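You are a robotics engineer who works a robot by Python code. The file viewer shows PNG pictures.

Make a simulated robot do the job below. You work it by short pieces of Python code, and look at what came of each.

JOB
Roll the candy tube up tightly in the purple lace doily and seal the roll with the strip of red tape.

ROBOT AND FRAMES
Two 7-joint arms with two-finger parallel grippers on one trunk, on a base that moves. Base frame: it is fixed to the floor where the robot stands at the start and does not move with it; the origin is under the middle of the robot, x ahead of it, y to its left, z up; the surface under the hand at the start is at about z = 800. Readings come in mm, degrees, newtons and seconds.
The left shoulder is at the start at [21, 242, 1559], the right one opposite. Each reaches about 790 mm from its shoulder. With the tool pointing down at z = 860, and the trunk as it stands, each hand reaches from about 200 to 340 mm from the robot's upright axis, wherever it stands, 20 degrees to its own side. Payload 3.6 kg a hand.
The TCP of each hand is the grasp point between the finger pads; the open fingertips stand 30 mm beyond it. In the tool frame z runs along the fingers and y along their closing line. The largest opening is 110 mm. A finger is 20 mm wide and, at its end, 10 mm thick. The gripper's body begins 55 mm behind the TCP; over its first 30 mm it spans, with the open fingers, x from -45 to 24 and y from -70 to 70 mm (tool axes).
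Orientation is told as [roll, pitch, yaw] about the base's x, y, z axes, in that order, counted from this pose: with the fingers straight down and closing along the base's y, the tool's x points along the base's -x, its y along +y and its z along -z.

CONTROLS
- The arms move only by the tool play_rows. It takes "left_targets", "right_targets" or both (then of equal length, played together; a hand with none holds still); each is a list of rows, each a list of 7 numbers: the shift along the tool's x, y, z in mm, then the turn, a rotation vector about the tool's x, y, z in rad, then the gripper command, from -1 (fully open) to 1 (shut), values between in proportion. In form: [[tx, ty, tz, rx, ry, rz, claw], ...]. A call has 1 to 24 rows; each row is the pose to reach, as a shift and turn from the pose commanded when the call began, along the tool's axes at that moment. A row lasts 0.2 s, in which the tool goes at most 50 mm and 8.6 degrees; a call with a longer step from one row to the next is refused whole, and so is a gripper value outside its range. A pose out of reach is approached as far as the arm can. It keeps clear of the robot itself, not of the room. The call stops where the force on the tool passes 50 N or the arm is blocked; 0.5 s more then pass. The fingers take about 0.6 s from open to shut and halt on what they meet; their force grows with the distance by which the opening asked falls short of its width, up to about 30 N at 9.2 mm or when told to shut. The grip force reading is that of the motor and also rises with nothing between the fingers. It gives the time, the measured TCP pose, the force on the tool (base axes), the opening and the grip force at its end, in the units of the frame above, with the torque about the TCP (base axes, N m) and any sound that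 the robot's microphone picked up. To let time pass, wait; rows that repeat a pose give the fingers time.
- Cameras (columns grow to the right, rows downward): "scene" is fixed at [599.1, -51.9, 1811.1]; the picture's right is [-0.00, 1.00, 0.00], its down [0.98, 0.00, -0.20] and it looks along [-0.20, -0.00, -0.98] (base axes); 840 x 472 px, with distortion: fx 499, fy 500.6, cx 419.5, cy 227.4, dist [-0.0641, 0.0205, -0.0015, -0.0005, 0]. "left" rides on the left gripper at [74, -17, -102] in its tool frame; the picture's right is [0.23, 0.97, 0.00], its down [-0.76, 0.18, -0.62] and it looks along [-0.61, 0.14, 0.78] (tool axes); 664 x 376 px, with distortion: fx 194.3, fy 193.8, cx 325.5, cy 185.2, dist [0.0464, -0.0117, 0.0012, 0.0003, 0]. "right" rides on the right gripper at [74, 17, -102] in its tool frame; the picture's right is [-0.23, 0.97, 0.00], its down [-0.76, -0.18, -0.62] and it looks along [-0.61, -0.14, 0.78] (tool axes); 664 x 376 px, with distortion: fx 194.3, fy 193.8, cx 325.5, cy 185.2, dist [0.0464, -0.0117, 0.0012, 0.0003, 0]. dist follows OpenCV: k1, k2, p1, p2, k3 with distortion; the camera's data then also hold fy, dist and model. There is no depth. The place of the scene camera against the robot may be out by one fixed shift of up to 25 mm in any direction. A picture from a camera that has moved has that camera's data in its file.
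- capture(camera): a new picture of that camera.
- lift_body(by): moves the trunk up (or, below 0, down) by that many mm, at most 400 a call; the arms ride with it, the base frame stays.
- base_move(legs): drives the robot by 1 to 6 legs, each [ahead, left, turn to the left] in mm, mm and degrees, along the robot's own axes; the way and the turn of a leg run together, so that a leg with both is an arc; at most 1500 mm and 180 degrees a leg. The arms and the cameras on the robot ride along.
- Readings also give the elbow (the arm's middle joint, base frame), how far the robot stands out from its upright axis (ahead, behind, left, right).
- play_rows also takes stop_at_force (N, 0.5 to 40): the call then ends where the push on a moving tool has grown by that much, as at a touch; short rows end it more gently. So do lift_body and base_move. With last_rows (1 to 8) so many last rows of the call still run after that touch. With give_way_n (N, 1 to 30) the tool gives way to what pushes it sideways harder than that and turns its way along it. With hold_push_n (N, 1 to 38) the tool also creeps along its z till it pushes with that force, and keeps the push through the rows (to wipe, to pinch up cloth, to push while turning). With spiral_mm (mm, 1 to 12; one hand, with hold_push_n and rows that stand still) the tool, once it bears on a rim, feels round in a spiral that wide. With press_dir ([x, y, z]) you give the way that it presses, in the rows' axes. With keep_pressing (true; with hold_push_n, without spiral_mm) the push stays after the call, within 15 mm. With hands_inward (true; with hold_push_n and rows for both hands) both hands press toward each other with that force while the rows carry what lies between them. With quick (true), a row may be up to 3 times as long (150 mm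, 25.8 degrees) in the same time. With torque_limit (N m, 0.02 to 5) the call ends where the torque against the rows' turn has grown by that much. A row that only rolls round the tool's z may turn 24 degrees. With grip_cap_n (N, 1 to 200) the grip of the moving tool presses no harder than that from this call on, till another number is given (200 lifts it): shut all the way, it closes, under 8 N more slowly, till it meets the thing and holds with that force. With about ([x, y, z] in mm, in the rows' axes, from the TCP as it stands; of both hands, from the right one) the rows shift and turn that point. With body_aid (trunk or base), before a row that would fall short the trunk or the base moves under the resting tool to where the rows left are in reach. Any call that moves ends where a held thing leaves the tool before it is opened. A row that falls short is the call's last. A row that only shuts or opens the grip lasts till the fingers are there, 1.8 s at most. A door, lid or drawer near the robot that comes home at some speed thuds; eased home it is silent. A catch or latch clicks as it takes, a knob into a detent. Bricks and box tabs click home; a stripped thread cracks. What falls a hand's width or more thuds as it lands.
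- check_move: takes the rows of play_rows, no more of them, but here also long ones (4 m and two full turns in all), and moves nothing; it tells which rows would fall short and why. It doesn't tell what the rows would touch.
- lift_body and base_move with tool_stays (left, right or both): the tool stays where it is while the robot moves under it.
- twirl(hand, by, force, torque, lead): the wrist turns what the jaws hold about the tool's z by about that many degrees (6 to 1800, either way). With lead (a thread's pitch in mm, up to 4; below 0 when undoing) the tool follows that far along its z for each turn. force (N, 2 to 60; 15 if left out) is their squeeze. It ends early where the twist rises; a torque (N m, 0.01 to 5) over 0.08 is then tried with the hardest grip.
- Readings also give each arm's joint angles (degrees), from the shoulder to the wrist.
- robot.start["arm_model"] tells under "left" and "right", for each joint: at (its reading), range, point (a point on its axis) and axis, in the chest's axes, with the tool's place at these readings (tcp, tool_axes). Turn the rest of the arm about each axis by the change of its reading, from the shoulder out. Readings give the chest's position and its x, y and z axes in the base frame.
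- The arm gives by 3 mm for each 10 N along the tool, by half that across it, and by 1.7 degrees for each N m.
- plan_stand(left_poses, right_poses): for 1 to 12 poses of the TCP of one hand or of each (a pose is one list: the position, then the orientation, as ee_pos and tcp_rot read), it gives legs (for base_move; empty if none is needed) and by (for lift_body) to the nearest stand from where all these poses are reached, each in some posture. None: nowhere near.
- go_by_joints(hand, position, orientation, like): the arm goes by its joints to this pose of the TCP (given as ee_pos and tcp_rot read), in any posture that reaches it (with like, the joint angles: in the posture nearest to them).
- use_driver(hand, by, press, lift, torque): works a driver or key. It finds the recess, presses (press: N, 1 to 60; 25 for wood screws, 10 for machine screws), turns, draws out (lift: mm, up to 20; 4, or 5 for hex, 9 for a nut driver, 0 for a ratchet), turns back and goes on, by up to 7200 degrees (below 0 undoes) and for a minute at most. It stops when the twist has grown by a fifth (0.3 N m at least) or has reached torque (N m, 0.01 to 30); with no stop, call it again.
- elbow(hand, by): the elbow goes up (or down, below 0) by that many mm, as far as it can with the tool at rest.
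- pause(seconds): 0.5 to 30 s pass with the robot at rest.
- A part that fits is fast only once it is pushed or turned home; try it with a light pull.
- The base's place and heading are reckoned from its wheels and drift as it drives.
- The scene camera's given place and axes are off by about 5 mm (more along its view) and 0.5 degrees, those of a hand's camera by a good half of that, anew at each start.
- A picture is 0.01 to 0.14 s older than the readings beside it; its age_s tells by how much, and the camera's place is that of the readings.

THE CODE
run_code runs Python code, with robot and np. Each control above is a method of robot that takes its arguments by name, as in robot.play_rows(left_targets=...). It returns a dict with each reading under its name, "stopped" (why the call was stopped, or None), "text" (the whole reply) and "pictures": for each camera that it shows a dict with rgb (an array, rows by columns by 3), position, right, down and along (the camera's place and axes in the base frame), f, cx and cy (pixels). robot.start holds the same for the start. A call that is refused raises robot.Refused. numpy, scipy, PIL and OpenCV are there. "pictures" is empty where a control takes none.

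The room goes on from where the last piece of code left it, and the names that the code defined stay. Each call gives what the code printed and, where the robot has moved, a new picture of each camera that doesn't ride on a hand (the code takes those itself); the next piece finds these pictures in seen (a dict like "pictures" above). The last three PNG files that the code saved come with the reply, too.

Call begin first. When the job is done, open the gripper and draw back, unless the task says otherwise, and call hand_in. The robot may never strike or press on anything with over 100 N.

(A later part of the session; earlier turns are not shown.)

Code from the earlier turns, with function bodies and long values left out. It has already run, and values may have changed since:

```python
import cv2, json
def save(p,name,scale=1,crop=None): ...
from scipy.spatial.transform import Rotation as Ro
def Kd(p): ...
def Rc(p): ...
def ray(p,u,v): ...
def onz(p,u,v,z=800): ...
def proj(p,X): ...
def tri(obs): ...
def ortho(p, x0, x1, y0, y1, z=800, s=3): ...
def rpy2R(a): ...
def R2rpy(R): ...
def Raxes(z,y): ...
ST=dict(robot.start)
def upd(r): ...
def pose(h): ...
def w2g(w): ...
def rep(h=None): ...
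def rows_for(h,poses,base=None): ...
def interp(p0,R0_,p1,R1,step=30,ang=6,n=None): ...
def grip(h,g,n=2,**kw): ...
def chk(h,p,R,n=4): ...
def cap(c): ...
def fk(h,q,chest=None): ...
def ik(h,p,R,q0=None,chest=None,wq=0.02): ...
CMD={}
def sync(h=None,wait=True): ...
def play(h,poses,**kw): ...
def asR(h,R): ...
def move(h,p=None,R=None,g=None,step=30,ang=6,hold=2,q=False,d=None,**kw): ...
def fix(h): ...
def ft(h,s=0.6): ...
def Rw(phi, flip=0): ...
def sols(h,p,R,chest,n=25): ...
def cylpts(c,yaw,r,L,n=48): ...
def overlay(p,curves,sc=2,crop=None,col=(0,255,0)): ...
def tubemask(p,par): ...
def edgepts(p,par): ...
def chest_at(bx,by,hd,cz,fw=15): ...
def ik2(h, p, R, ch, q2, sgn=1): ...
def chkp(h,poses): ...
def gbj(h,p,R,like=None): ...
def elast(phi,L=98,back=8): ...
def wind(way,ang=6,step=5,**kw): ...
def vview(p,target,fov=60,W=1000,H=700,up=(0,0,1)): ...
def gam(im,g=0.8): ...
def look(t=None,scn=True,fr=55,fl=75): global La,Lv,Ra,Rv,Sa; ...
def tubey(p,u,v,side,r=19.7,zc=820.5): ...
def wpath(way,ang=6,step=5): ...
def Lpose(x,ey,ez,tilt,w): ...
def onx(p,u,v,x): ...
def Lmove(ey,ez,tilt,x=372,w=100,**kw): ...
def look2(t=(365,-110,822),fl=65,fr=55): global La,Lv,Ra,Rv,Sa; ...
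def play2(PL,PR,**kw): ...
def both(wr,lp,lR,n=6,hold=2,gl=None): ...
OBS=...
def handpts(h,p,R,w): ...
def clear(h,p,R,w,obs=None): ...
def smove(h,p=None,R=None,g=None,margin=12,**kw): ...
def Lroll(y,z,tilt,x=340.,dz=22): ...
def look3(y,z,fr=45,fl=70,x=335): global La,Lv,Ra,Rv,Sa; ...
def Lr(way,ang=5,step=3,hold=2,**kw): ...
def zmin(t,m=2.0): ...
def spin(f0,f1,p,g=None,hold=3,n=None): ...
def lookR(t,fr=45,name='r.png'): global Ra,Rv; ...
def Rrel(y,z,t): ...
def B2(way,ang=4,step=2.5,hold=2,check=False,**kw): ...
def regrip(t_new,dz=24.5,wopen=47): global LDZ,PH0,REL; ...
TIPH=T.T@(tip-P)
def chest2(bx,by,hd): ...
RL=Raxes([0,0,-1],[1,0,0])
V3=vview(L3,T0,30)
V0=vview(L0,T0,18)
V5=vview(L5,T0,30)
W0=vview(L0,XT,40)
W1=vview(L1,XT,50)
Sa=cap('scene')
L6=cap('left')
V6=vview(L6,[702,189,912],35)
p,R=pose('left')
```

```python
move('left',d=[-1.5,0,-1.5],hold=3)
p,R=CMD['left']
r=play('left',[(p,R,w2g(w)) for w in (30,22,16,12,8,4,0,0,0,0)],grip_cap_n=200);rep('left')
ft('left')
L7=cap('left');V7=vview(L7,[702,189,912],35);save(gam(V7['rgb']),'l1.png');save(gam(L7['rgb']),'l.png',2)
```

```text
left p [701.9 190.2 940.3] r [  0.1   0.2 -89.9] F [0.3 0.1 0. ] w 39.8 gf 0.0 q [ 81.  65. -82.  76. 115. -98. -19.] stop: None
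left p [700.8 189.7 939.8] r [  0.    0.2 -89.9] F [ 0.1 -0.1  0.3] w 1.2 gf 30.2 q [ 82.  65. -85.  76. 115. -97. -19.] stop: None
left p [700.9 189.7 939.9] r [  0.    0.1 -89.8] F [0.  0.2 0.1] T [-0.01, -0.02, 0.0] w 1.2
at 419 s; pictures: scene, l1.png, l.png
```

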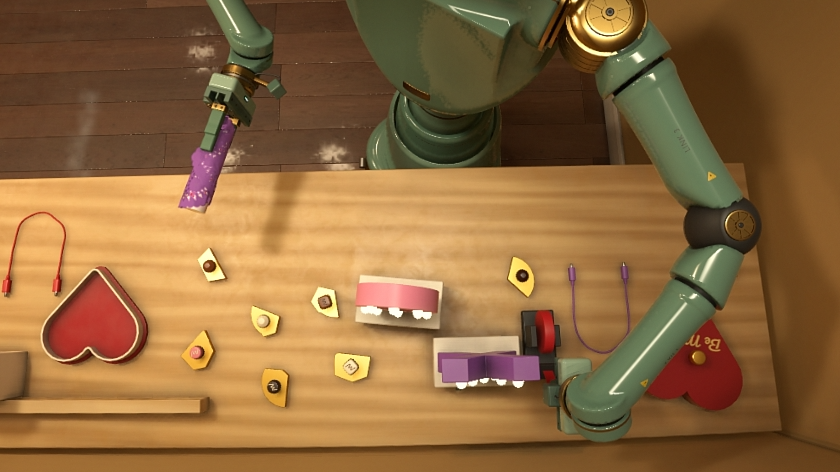

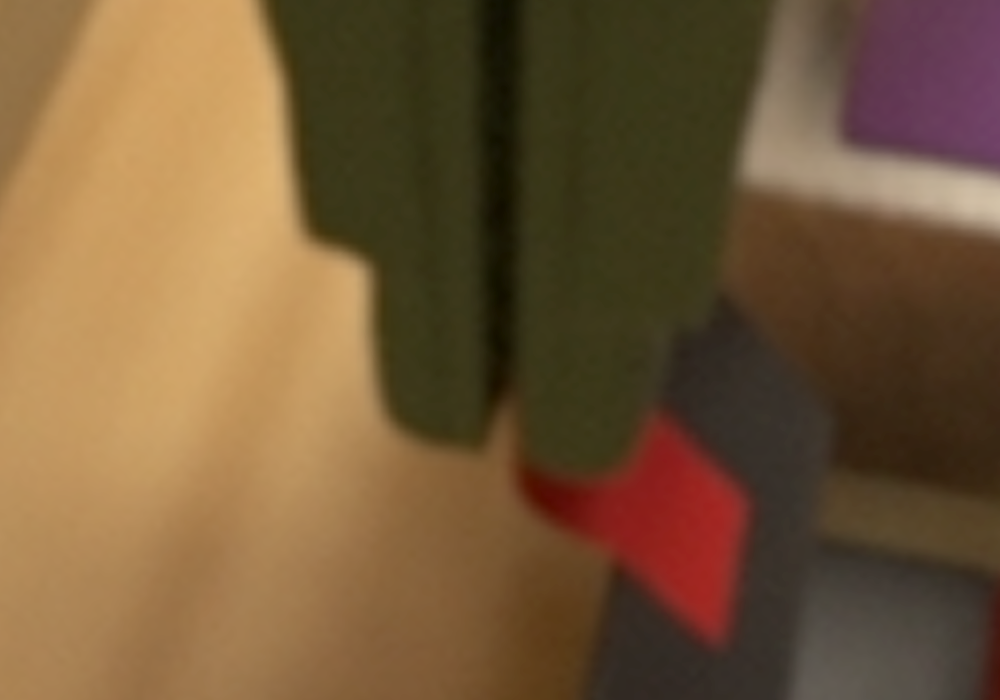

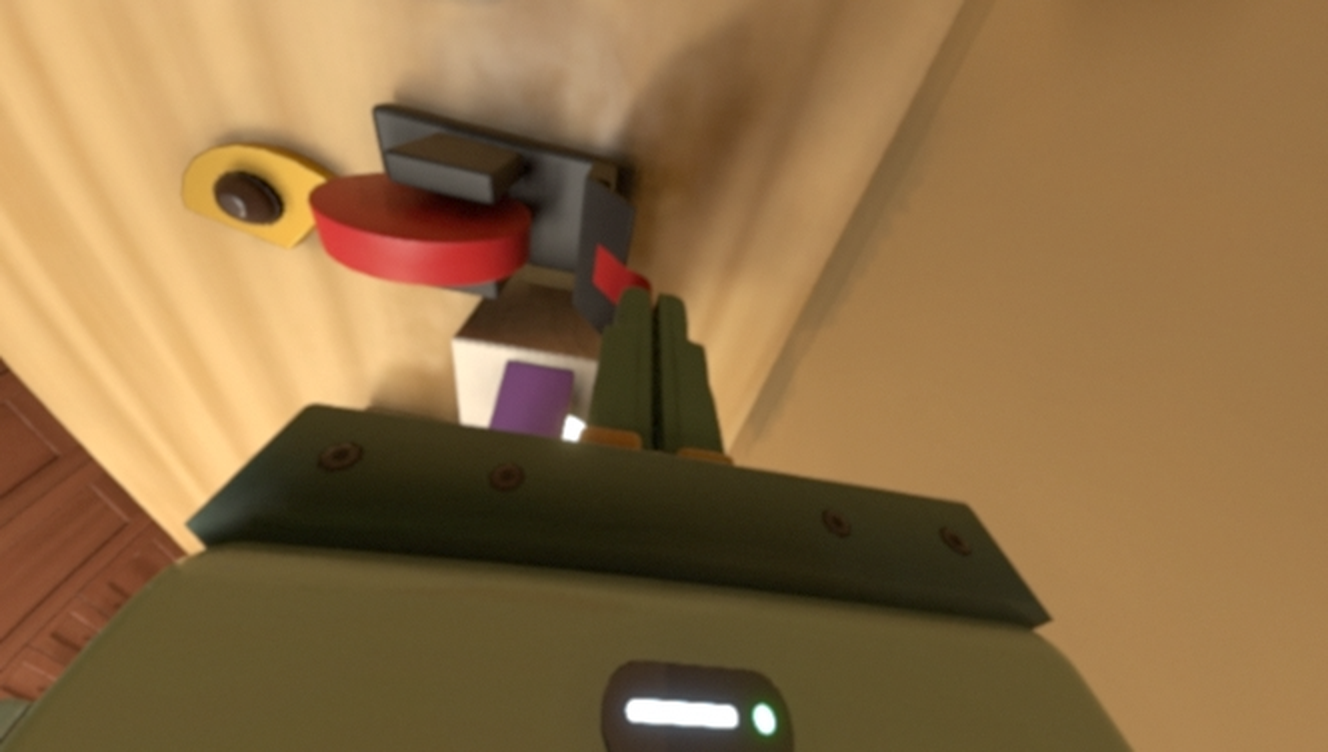

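```python
ims=[]
for t in ([688,189.7,944],[678,190,945],[670,190.5,946]):
    r=move('left',t,step=3,hold=2,stop_at_force=6)
    Lx=cap('left');p,_=pose('left');ims.append(gam(vview(Lx,p+[0,0,-40],35,W=500,H=500)['rgb']))
    if r['stopped']:print(r['stopped']);break
save(np.hstack(ims),'l1.png')
```

```text
left p [689.4 190.  944.8] r [  0.    0.2 -89.9] F [ 0.7 -0.1  0.6] w 1.2 gf 30.0 q [ 82.  67. -85.  80. 115. -97. -17.] stop: None
left p [679.5 190.  945. ] r [  0.    0.2 -89.9] F [-0.6  0.6  0.3] w 1.2 gf 29.9 q [ 82.  69. -85.  84. 115. -97. -15.] stop: None
left p [670.5 189.9 946.6] r [  0.    0.2 -89.8] F [ 0.1 -1.4 -1.5] w 1.2 gf 29.7 q [ 82.  70. -85.  86. 115. -97. -14.] stop: None
at 424 s; pictures: scene, l1.png
```

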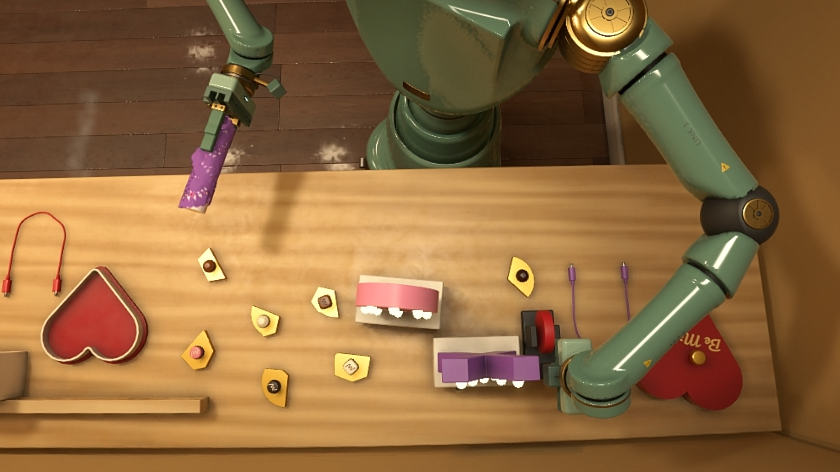

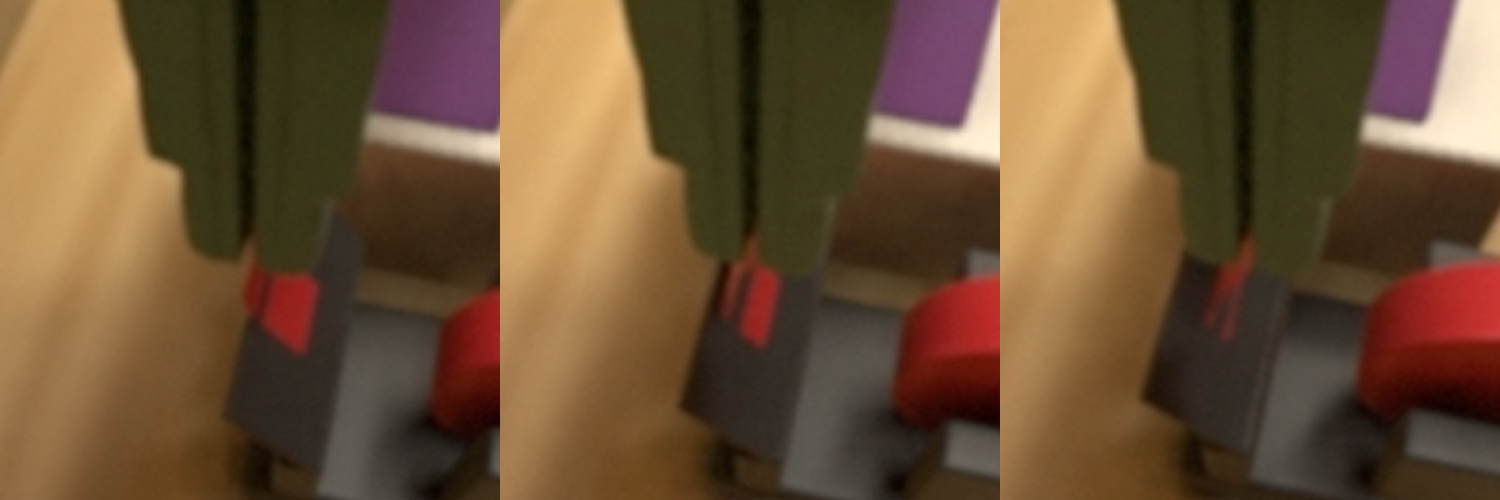

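```python
ims=[]
for t in ([665,191,950],[660,192,956],[658,194,970]):
    r=move('left',t,step=3,hold=2,stop_at_force=6)
    Lx=cap('left');p,_=pose('left');ims.append(gam(vview(Lx,p+[0,0,-40],35,W=500,H=500)['rgb']))
    if r['stopped']:print(r['stopped']);break
save(np.hstack(ims),'l1.png');ft('left')
```

```text
left p [667.6 191.2 950.4] r [  0.    0.1 -89.9] F [-0.6 -0.4 -0.7] w 1.2 gf 30.5 q [ 82.  71. -85.  88. 115. -98. -13.] stop: None
left p [661.  192.2 956.5] r [  0.    0.1 -89.9] F [ 0.   0.2 -0.6] w 1.2 gf 30.1 q [ 83.  72. -85.  90. 116. -99. -12.] stop: None
left p [661.2 193.8 970.7] r [  0.    0.1 -89.8] F [ 0.4 -0.4 -0.7] w 1.2 gf 29.9 q [  84.   73.  -84.   91.  118. -101.  -10.] stop: None
left p [661.2 193.7 970.7] r [  0.    0.1 -89.9] F [-0.5  0.1 -0.3] T [0.01, 0.0, 0.0] w 1.2
at 428 s; pictures: scene, l1.png
```

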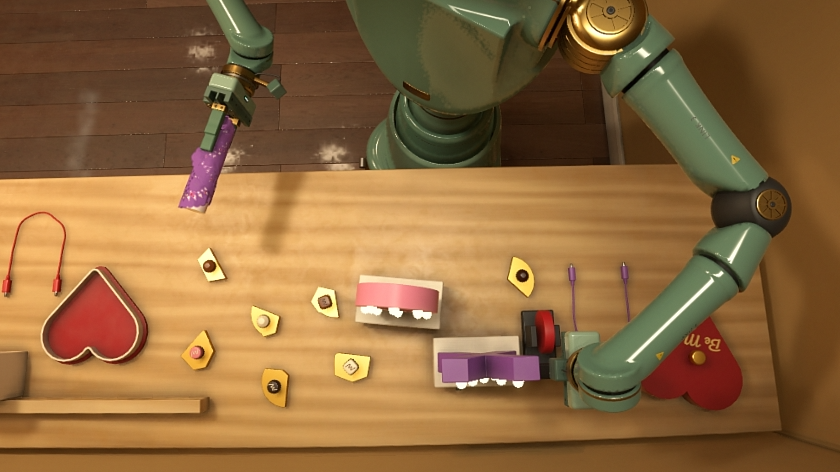

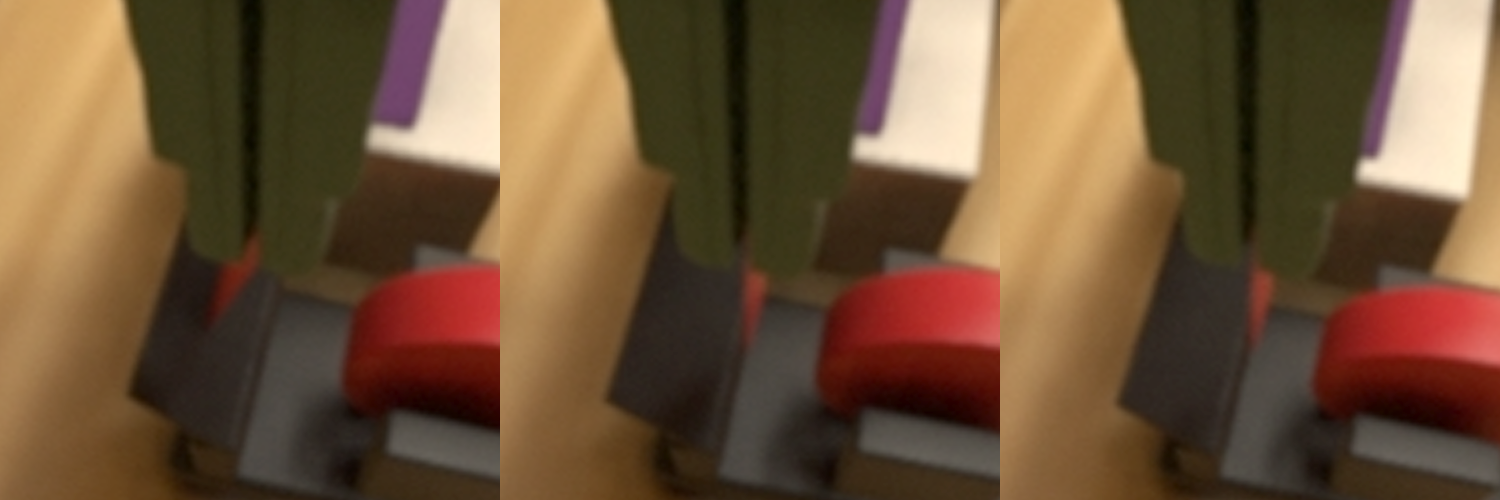

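```python
smove('left',[661,235,1000],step=15,margin=8);smove('left',[640,240,1100],step=25);smove('left',[505,200,1130],step=25)
r=upd(robot.base_move(legs=[[-160,-138,0],[0,0,15]]));print(r['stopped'],r['robot x, y, heading'])
sync();rep();print(ST['chest position'],ST['left_elbow'],ST['right_elbow'])
Lx=cap('left');p,_=pose('left');save(gam(vview(Lx,p+[0,0,-40],35)['rgb']),'l1.png')
```

```text
left p [ 663.   236.  1001.3] r [  0.    0.2 -89.9] F [ 0.  -0.4 -0.6] w 1.2 gf 30.3 q [  87.   78.  -82.   90.  122. -107.  -13.] stop: None
left p [ 643.   241.1 1099.9] r [  0.1   0.1 -90. ] F [0.4 0.8 0.6] w 1.2 gf 30.5 q [  98.   80.  -78.   94.  138. -130.    2.] stop: None
left p [ 504.4  199.1 1128.8] r [  0.1   0.3 -89.8] F [-0.2 -0.4  0. ] w 1.2 gf 29.9 q [ 104.   88.  -75.  127.  155. -137.   33.] stop: None
None [-187.0, -17.8, -15.6]
left p [ 236.5  278.5 1129.5] r [ -0.1   0.  -75.2] F [-0.3  0.1 -0.6] w 1.2 gf 29.6 q [ 104.   88.  -75.  127.  155. -137.   33.] stop: None
right p [ 166.3 -372.7  982. ] r [ 90.1  -0.4 -90.3] F [ 0.1  0.3 -1.1] w 40.1 gf 17.6 q [ 16.  70. -58. 131. 100.  56.   8.] stop: None
[-140.5, -29.9, 1218.9] [61.6, 488.9, 1230.2] [-224.1, -548.4, 1089.5]
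at 438 s; pictures: scene, l1.png
```

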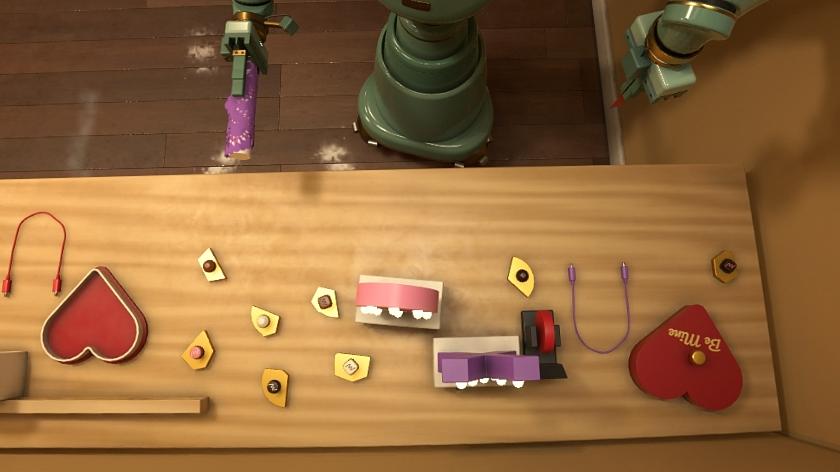

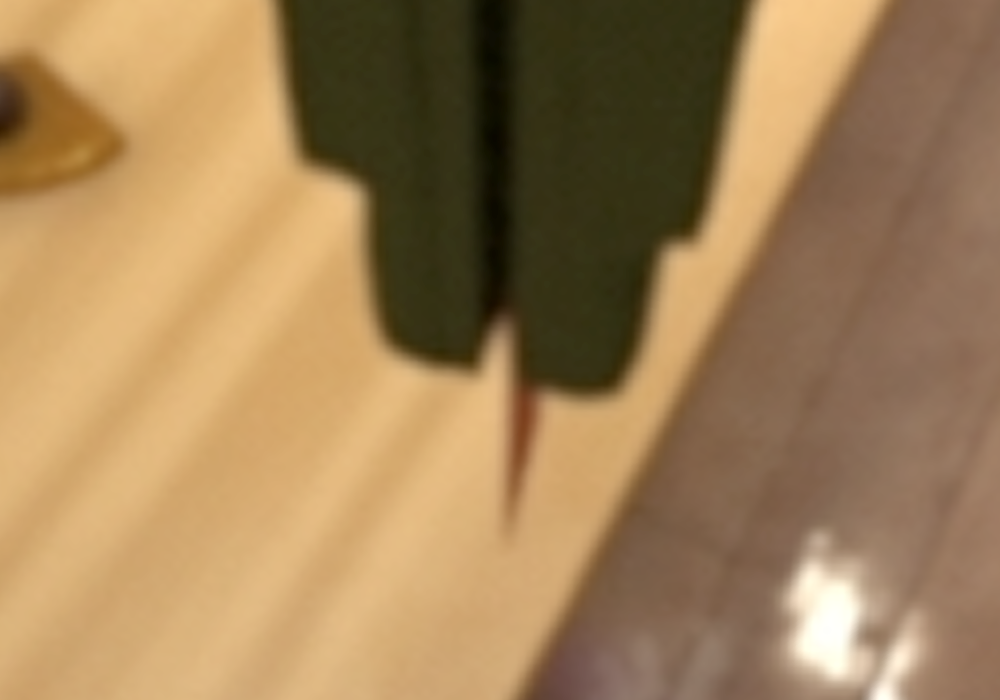

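```python
move('right',[220,-220,980],Rw(0),step=20);move('right',[270,-76,930],step=20);move('right',[280,-76,880],step=15)
spin(0,72,[280,-76,880])
RT=Raxes([0,0,-1],[0,-1,0])
chkp('left',[([300,150,1080],RL),([325,50,1020],RT),([325,-60,960],RT),([325,-110,880],RT)])
for t in (-40,-20,0,20,40):
    R=Ro.from_euler('x',t,degrees=True).as_matrix()@RT
    q,e=ik('left',np.array([326,-80,875.]),R,q0=[80,20,-81,80,110,-110,100]);print(t,R[:,2],q.round(),round(e,1))
```

```text
right p [ 219.9 -219.9  979.8] r [ 90.    0.1 -89.9] F [ 0.5  0.1 -1.1] w 40.1 gf 18.0 q [ 23.  36. -64. 126. 108.  65. -28.] stop: None
right p [271.3 -77.2 931.2] r [ 90.    0.1 -89.9] F [ 0.8 -0.3 -0.6] w 40.1 gf 17.6 q [ 25.   8. -70.  99.  97.  66. -27.] stop: None
right p [280.3 -75.8 880.5] r [ 90.    0.1 -89.9] F [-0.5 -0.7 -1.4] w 40.1 gf 17.9 q [ 26.   6. -72.  87.  90.  64. -14.] stop: None
right p [280.7 -75.7 880.3] r [ 89.9 -72.  -89.8] F [ 0.1  0.3 -0.5] w 40.1 gf 18.3 q [ 26.   6. -72.  87.  90.  64. -86.] stop: None
every row is in reach
-40 [ 0.  -0.6 -0.8] [  51.   34.  -61.   92.   91.  -66. -104.] 0.1
-20 [ 0.  -0.3 -0.9] [ 63.  28. -71.  89.  92. -85. -85.] 0.0
0 [ 0.  0. -1.] [  68.   17.  -75.   80.   98. -110.  -70.] 0.0
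20 [ 0.   0.3 -0.9] [  69.    4.  -75.   64.  105. -137.  -58.] 0.0
40 [ 0.   0.6 -0.8] [  70.  -12.  -76.   36.  106. -155.  -53.] 0.1
at 447 s; pictures: scene
```

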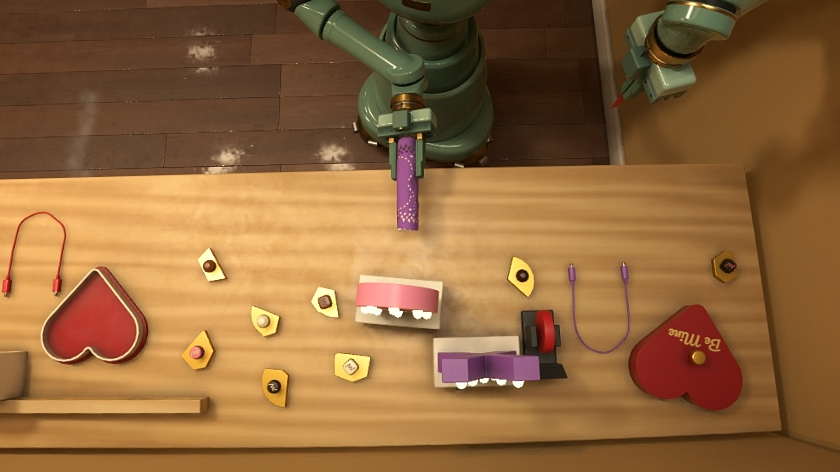

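```python
smove('left',[300,150,1080],RL,step=25);smove('left',[325,50,1030],RT,step=25);smove('left',[326,-30,990],RT,step=20,hold=4)
La=cap('left');Lv=vview(La,[324,-70,900],50);save(gam(Lv['rgb'],0.7),'l1.png');save(gam(La['rgb']),'l.png',2)
Sa=cap('scene');save(ortho(Sa,200,450,-200,50,z=900,s=3),'a.png')
```

```text
left p [ 300.8  149.6 1077.5] r [  0.2   0.  -89.8] F [ 0.7  0.4 -0.2] w 1.2 gf 30.2 q [  94.   62.  -76.  117.  137. -125.   25.] stop: None
left p [ 325.6   49.9 1030.8] r [   0.     0.  -180.1] F [ 0.1 -0.4 -0.2] w 1.2 gf 30.1 q [  76.   40.  -61.  105.  130. -138.  -53.] stop: None
left p [326.9 -29.5 989. ] r [   0.     0.1 -180. ] F [-0.3  0.4 -0.2] w 1.2 gf 30.9 q [  73.   26.  -64.   95.  119. -135.  -53.] stop: None
at 455 s; pictures: scene, l1.png, l.png, a.png
```

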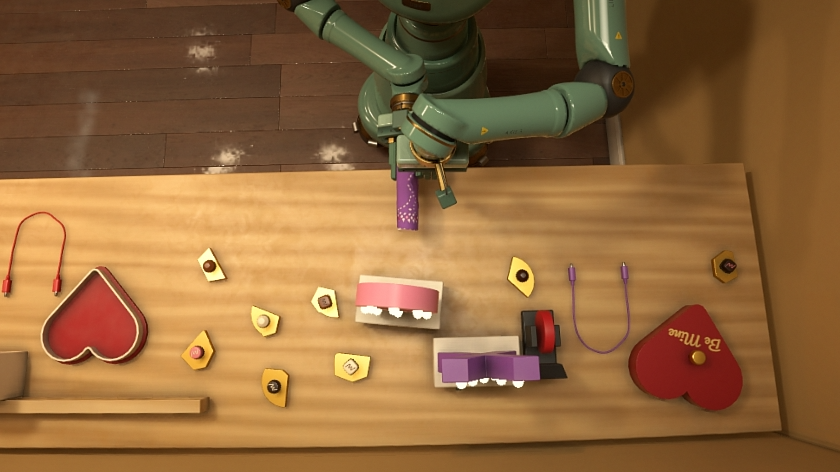

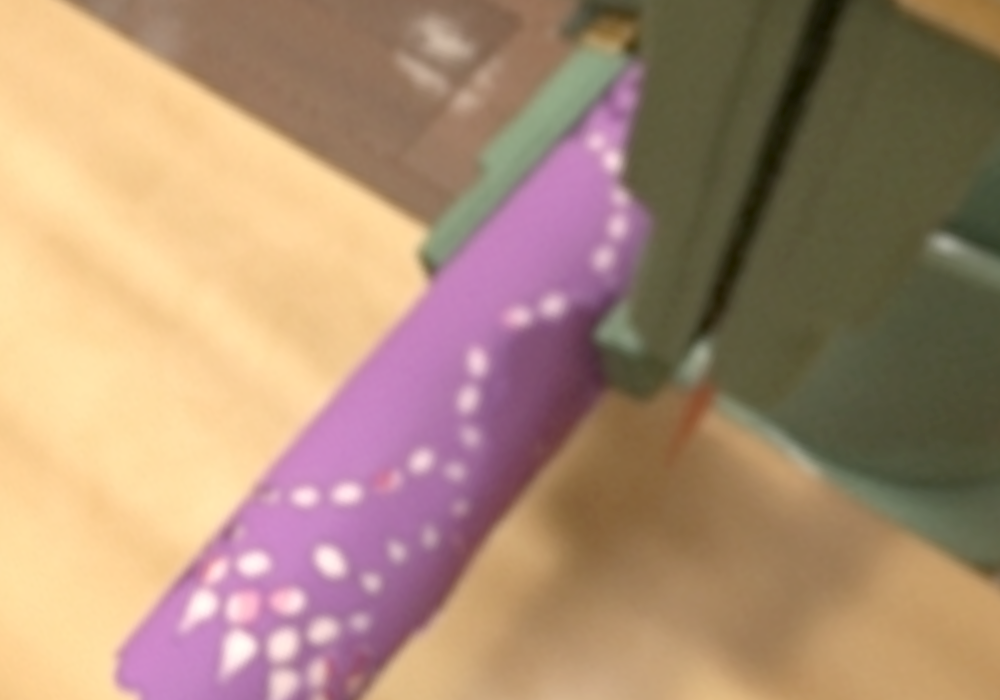

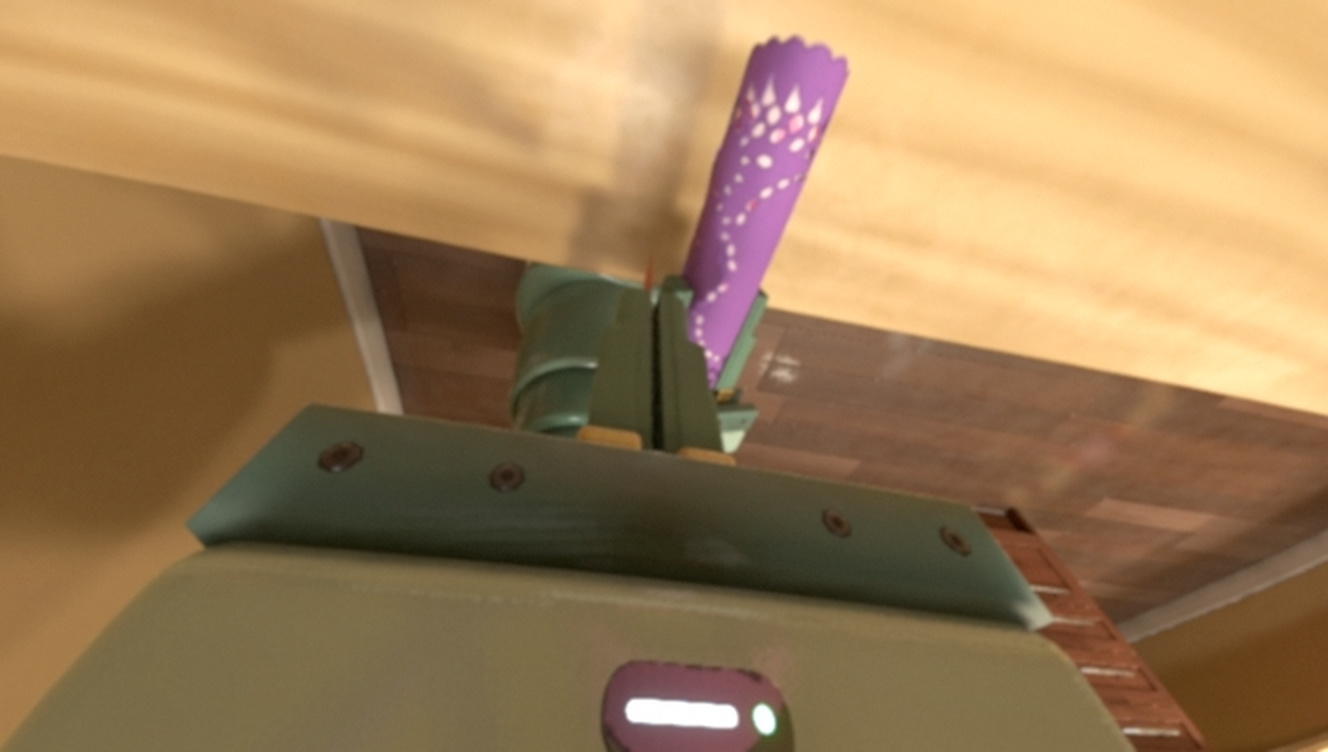

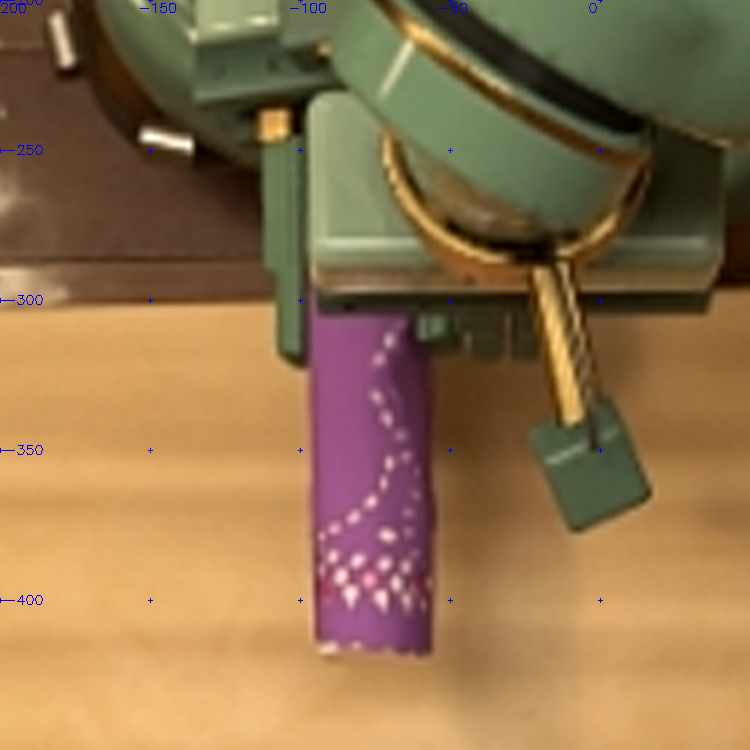

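```python
def tipw():
    p,R=pose('right');return p+R@np.array(TIPH)
def mark(V,pts,col=(0,255,0)):
    im=gam(V['rgb'],0.8).copy()
    for u,v in proj(V,np.array(pts)): cv2.circle(im,(int(round(u)),int(round(v))),7,col,1)
    return im
print(tipw())
save(mark(vview(La,tipw(),30),[tipw()]),'l1.png')
smove('left',[340,-125,1000],step=20,hold=4);Lb=cap('left')
save(mark(vview(Lb,tipw(),35),[tipw()]),'l2.png')
smove('left',[350,-5,975],step=20,hold=4);Lc=cap('left')
save(mark(vview(Lc,tipw(),35),[tipw()]),'l3.png')
```

```text
[323.5 -68.7 909.7]
left p [ 340.7 -125.6 1001.7] r [   0.     0.1 -180. ] F [ 0.2  0.4 -0.2] w 1.2 gf 30.0 q [  77.    8.  -63.   74.  114. -135.  -56.] stop: None
left p [349.9  -4.3 975.2] r [   0.    0. -180.] F [-0.5  0.8  1.1] w 1.2 gf 30.0 q [  70.   28.  -60.   93.  116. -134.  -60.] stop: None
at 459 s; pictures: scene, l1.png, l2.png, l3.png
```

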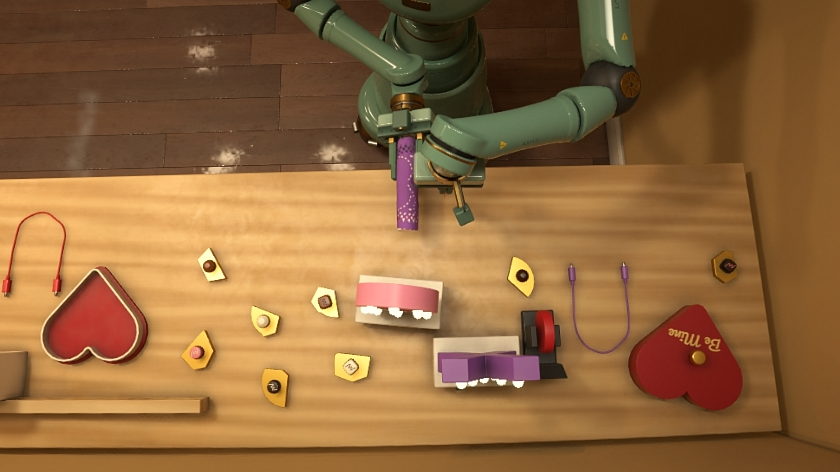

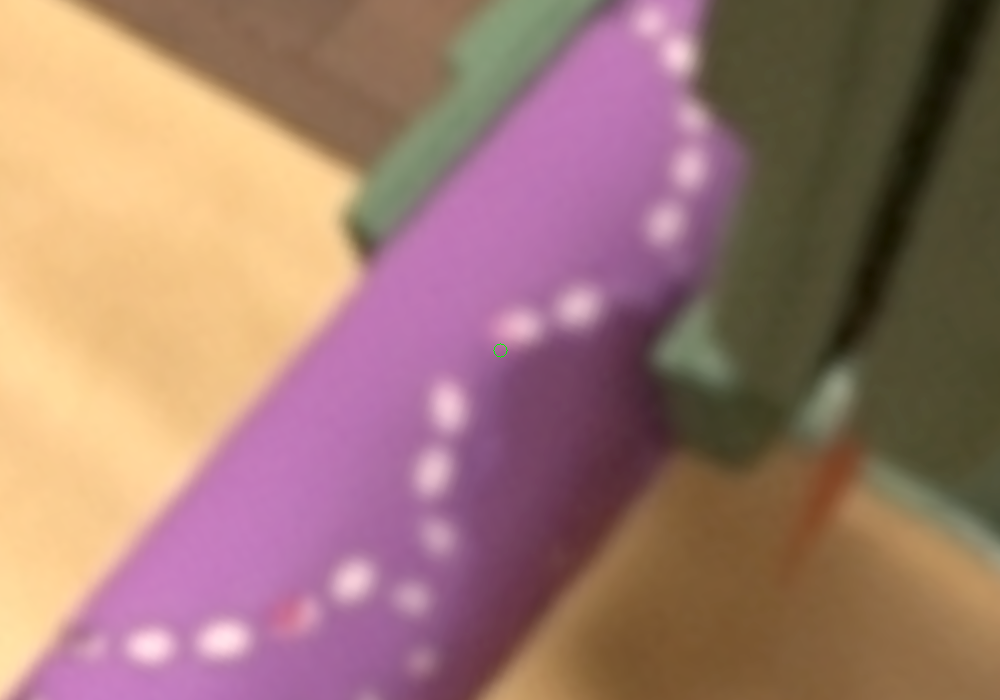

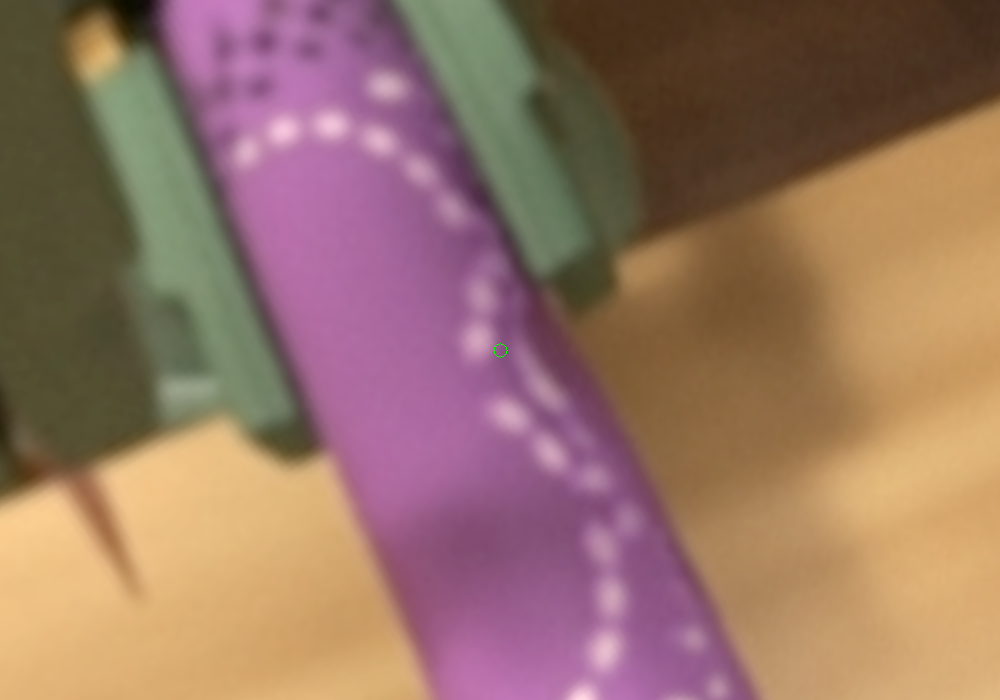

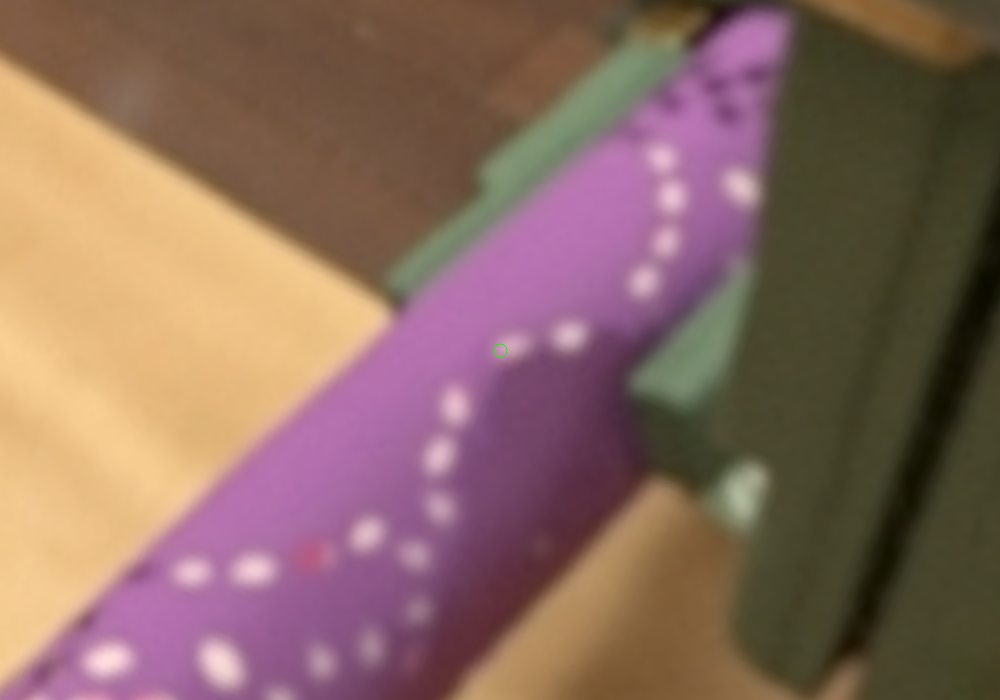

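```python
spin(72,98,[280,-76,880])
move('right',[280,-76,829],step=12,hold=3);ft('right')
for z in (825,823,822,821,820):
    move('right',[280,-76,z],hold=2,q=True);F,T=ft('right')
    if F[2]>-0.3: break
print(tipw())
La=cap('left');save(mark(vview(La,tipw(),40),[tipw()]),'l1.png')
```

```text
right p [280.5 -76.3 879.8] r [-90.3 -82.1  90.7] F [ 0.8  0.  -1.2] w 40.6 gf 18.0 q [  26.    7.  -73.   87.   90.   64. -112.] stop: None
right p [282.7 -76.1 828. ] r [-90.4 -82.2  90.7] F [ 0.2  0.1 -1.4] w 40.6 gf 18.4 q [ 26.   4. -75.  75.  83.  64. -98.] stop: None
right p [282.6 -76.2 828. ] r [-90.5 -82.2  90.6] F [ 0.6  0.5 -0.6] T [0.0, 0.05, 0.03] w 40.6
right p [281.3 -78.2 824.9] r [-91.6 -82.2  91.8] F [-0.6  0.3 -1.2] T [-0.01, -0.05, 0.0] w 40.6
right p [280.9 -75.6 824.4] r [-92.3 -82.2  92.4] F [0.4 0.1 1.1] T [-0.01, -0.07, -0.09] w 40.6
[323.9 -56.3 847.9]
at 465 s; pictures: scene, l1.png
```

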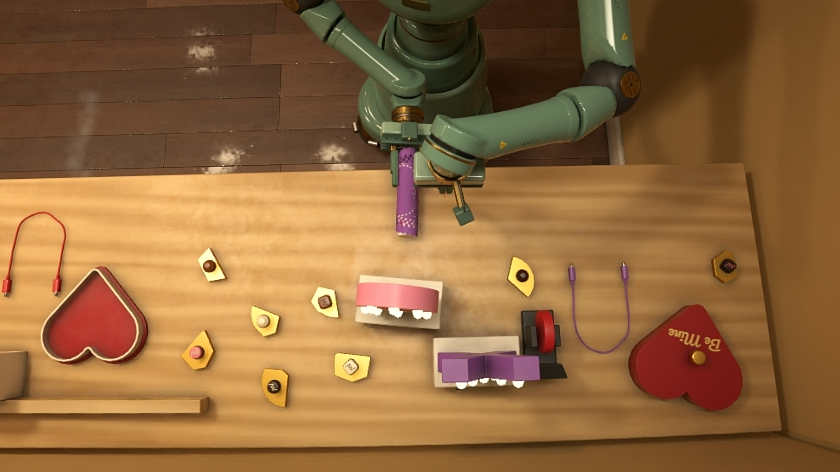

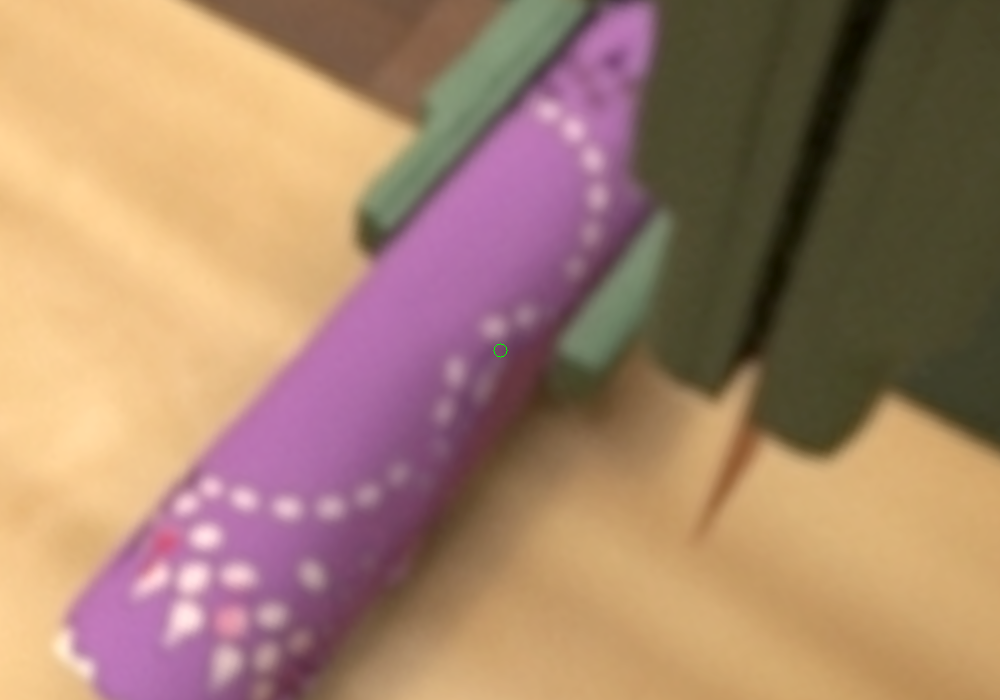

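```python
def scenecurves():
    p,R=pose('right');cs=[]
    t=np.linspace(0,2*np.pi,60)
    cs.append(np.array([p+R@[20.5*np.cos(a),20.5*np.sin(a),43] for a in t]))
    for s in(1,-1):
        cs.append(np.array([p+R@[x,s*y,30] for x,y in((10,20.3),(10,30.3),(-10,30.3),(-10,20.3),(10,20.3))]))
    return cs
def lookT(name='l1.png',fov=35,tg=None,ov=True,W=1000,H=700):
    global La,Lv
    La=cap('left');p,R=pose('right');tg=p+R@[0,0,43]+[0,8,15] if tg is None else tg
    Lv=vview(La,tg,fov,W=W,H=H);V=dict(Lv);V['rgb']=gam(Lv['rgb'],0.75)
    im=overlay(V,scenecurves(),sc=1) if ov else V['rgb']
    if name: save(im,name)
    return im
smove('left',[327,-22,940],step=15,hold=3);lookT('l1.png')
smove('left',[326,-25,897],step=10,hold=3,stop_at_force=4);lookT('l2.png')
Sa=cap('scene');Ra=cap('right');save(gam(Ra['rgb']),'r.png',1.5)
```

```text
left p [327.4 -21.7 940.1] r [   0.    0. -180.] F [-0.7 -0.1 -0.5] w 1.2 gf 30.1 q [  64.   26.  -60.   94.  109. -132.  -59.] stop: None
left p [326.4 -23.9 896.9] r [   0.    0. -180.] F [ 0.4 -0.3  0.1] w 1.2 gf 29.9 q [  58.   24.  -59.   91.  100. -127.  -66.] stop: None
at 469 s; pictures: scene, l1.png, l2.png, r.png
```

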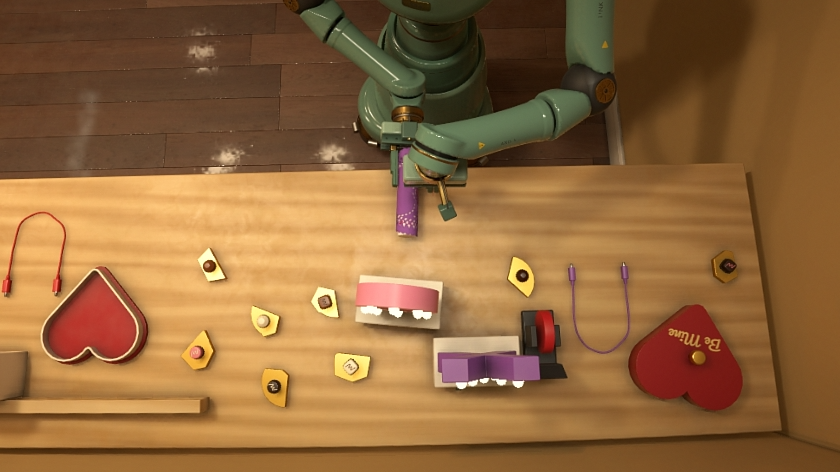

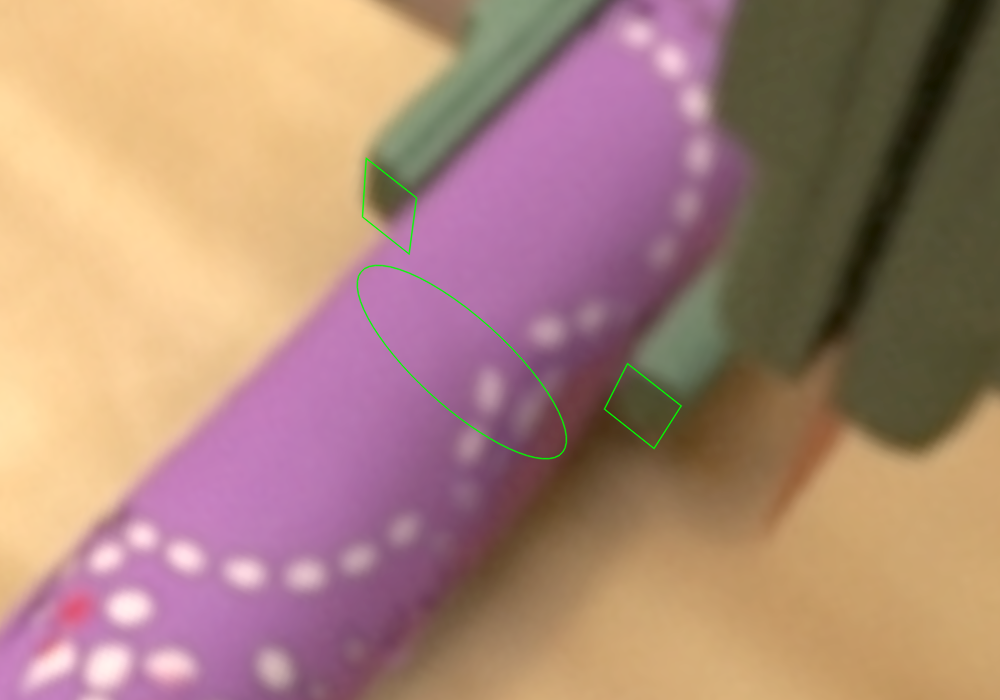

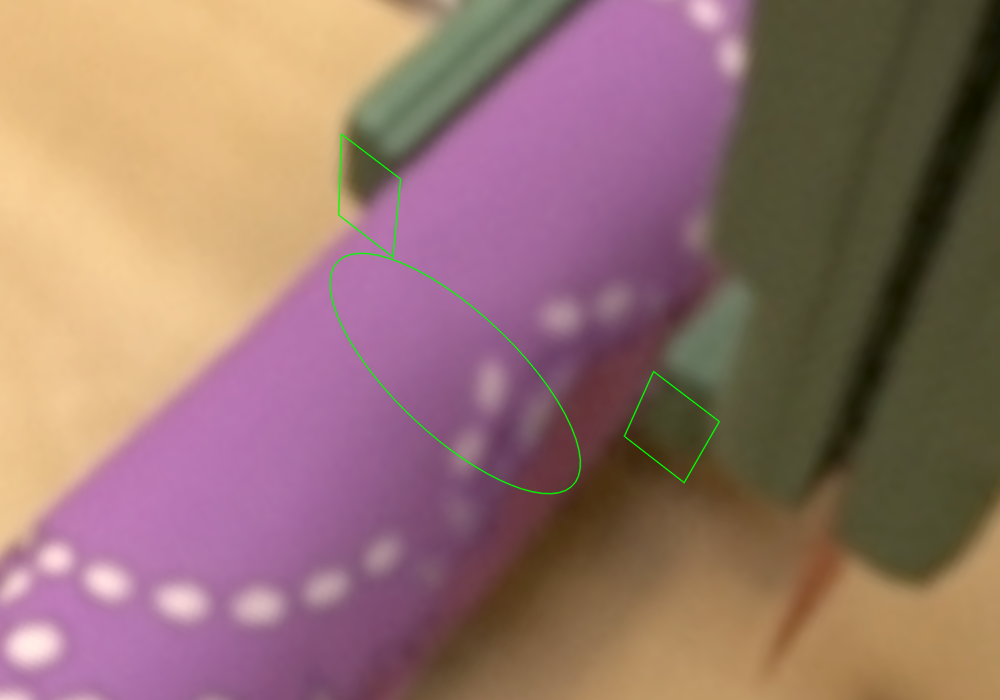

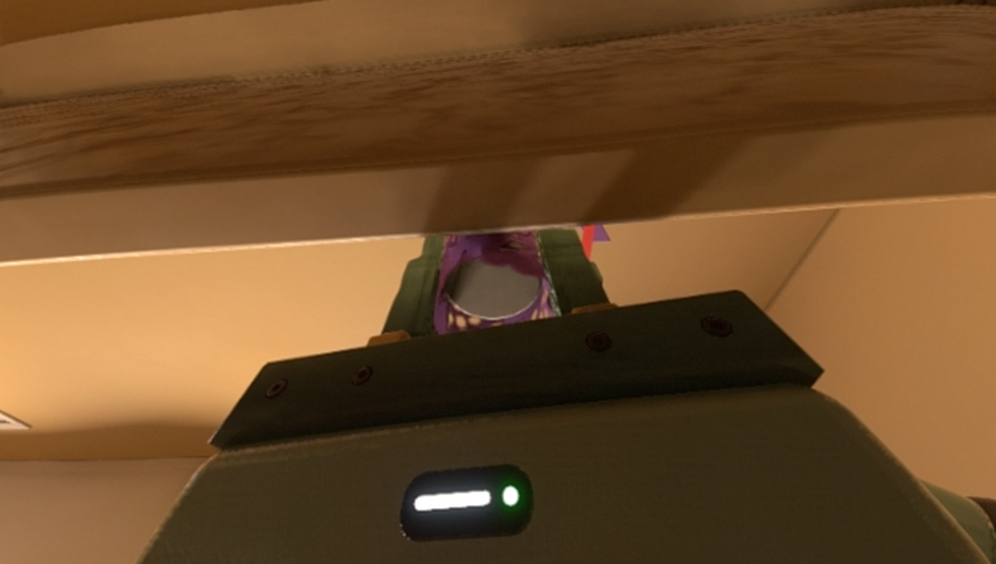

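```python
p,R=pose('left')
for x in (8.5,9.5,10.5):
    X=onx(Lv,765,678,p[0]+x);print(R.T@(X-p))
print('fingertip inner corners',R.T@(onx(Lv,795,510,p[0]+10)-p),R.T@(onx(Lv,850,548,p[0]+10)-p))
ims=[]
for y in (-40,-48,-53):
    move('left',[326,y,895],step=4,hold=3);ims.append(lookT(None,30,ov=False,W=600,H=700))
save(np.hstack(ims),'l1.png');ft('left')
```

```text
[ 8.5 -2.4 64.4]
[ 9.5 -2.6 61.8]
[10.5 -2.8 59.2]
fingertip inner corners [10.   0.5 23.4] [10.  -5.1 23.5]
left p [327.5 -39.5 896.2] r [   0.     0.1 -180. ] F [-0.4  0.3 -1.1] w 1.2 gf 29.9 q [  59.   21.  -58.   89.   99. -128.  -65.] stop: None
left p [327.2 -47.  893.9] r [   0.    0. -180.] F [-0.6 -0.2  0.5] w 1.2 gf 30.4 q [  59.   20.  -59.   87.   98. -128.  -66.] stop: None
left p [327.7 -52.4 895. ] r [   0.     0.1 -180. ] F [ 0.2 -0.8 -0.1] w 1.2 gf 30.3 q [  59.   19.  -59.   86.   98. -127.  -65.] stop: None
left p [327.7 -52.3 894.9] r [   0.     0.1 -180. ] F [ 0.2 -0.5  0.4] T [-0.03, 0.02, 0.02] w 1.2
at 474 s; pictures: scene, l1.png
```

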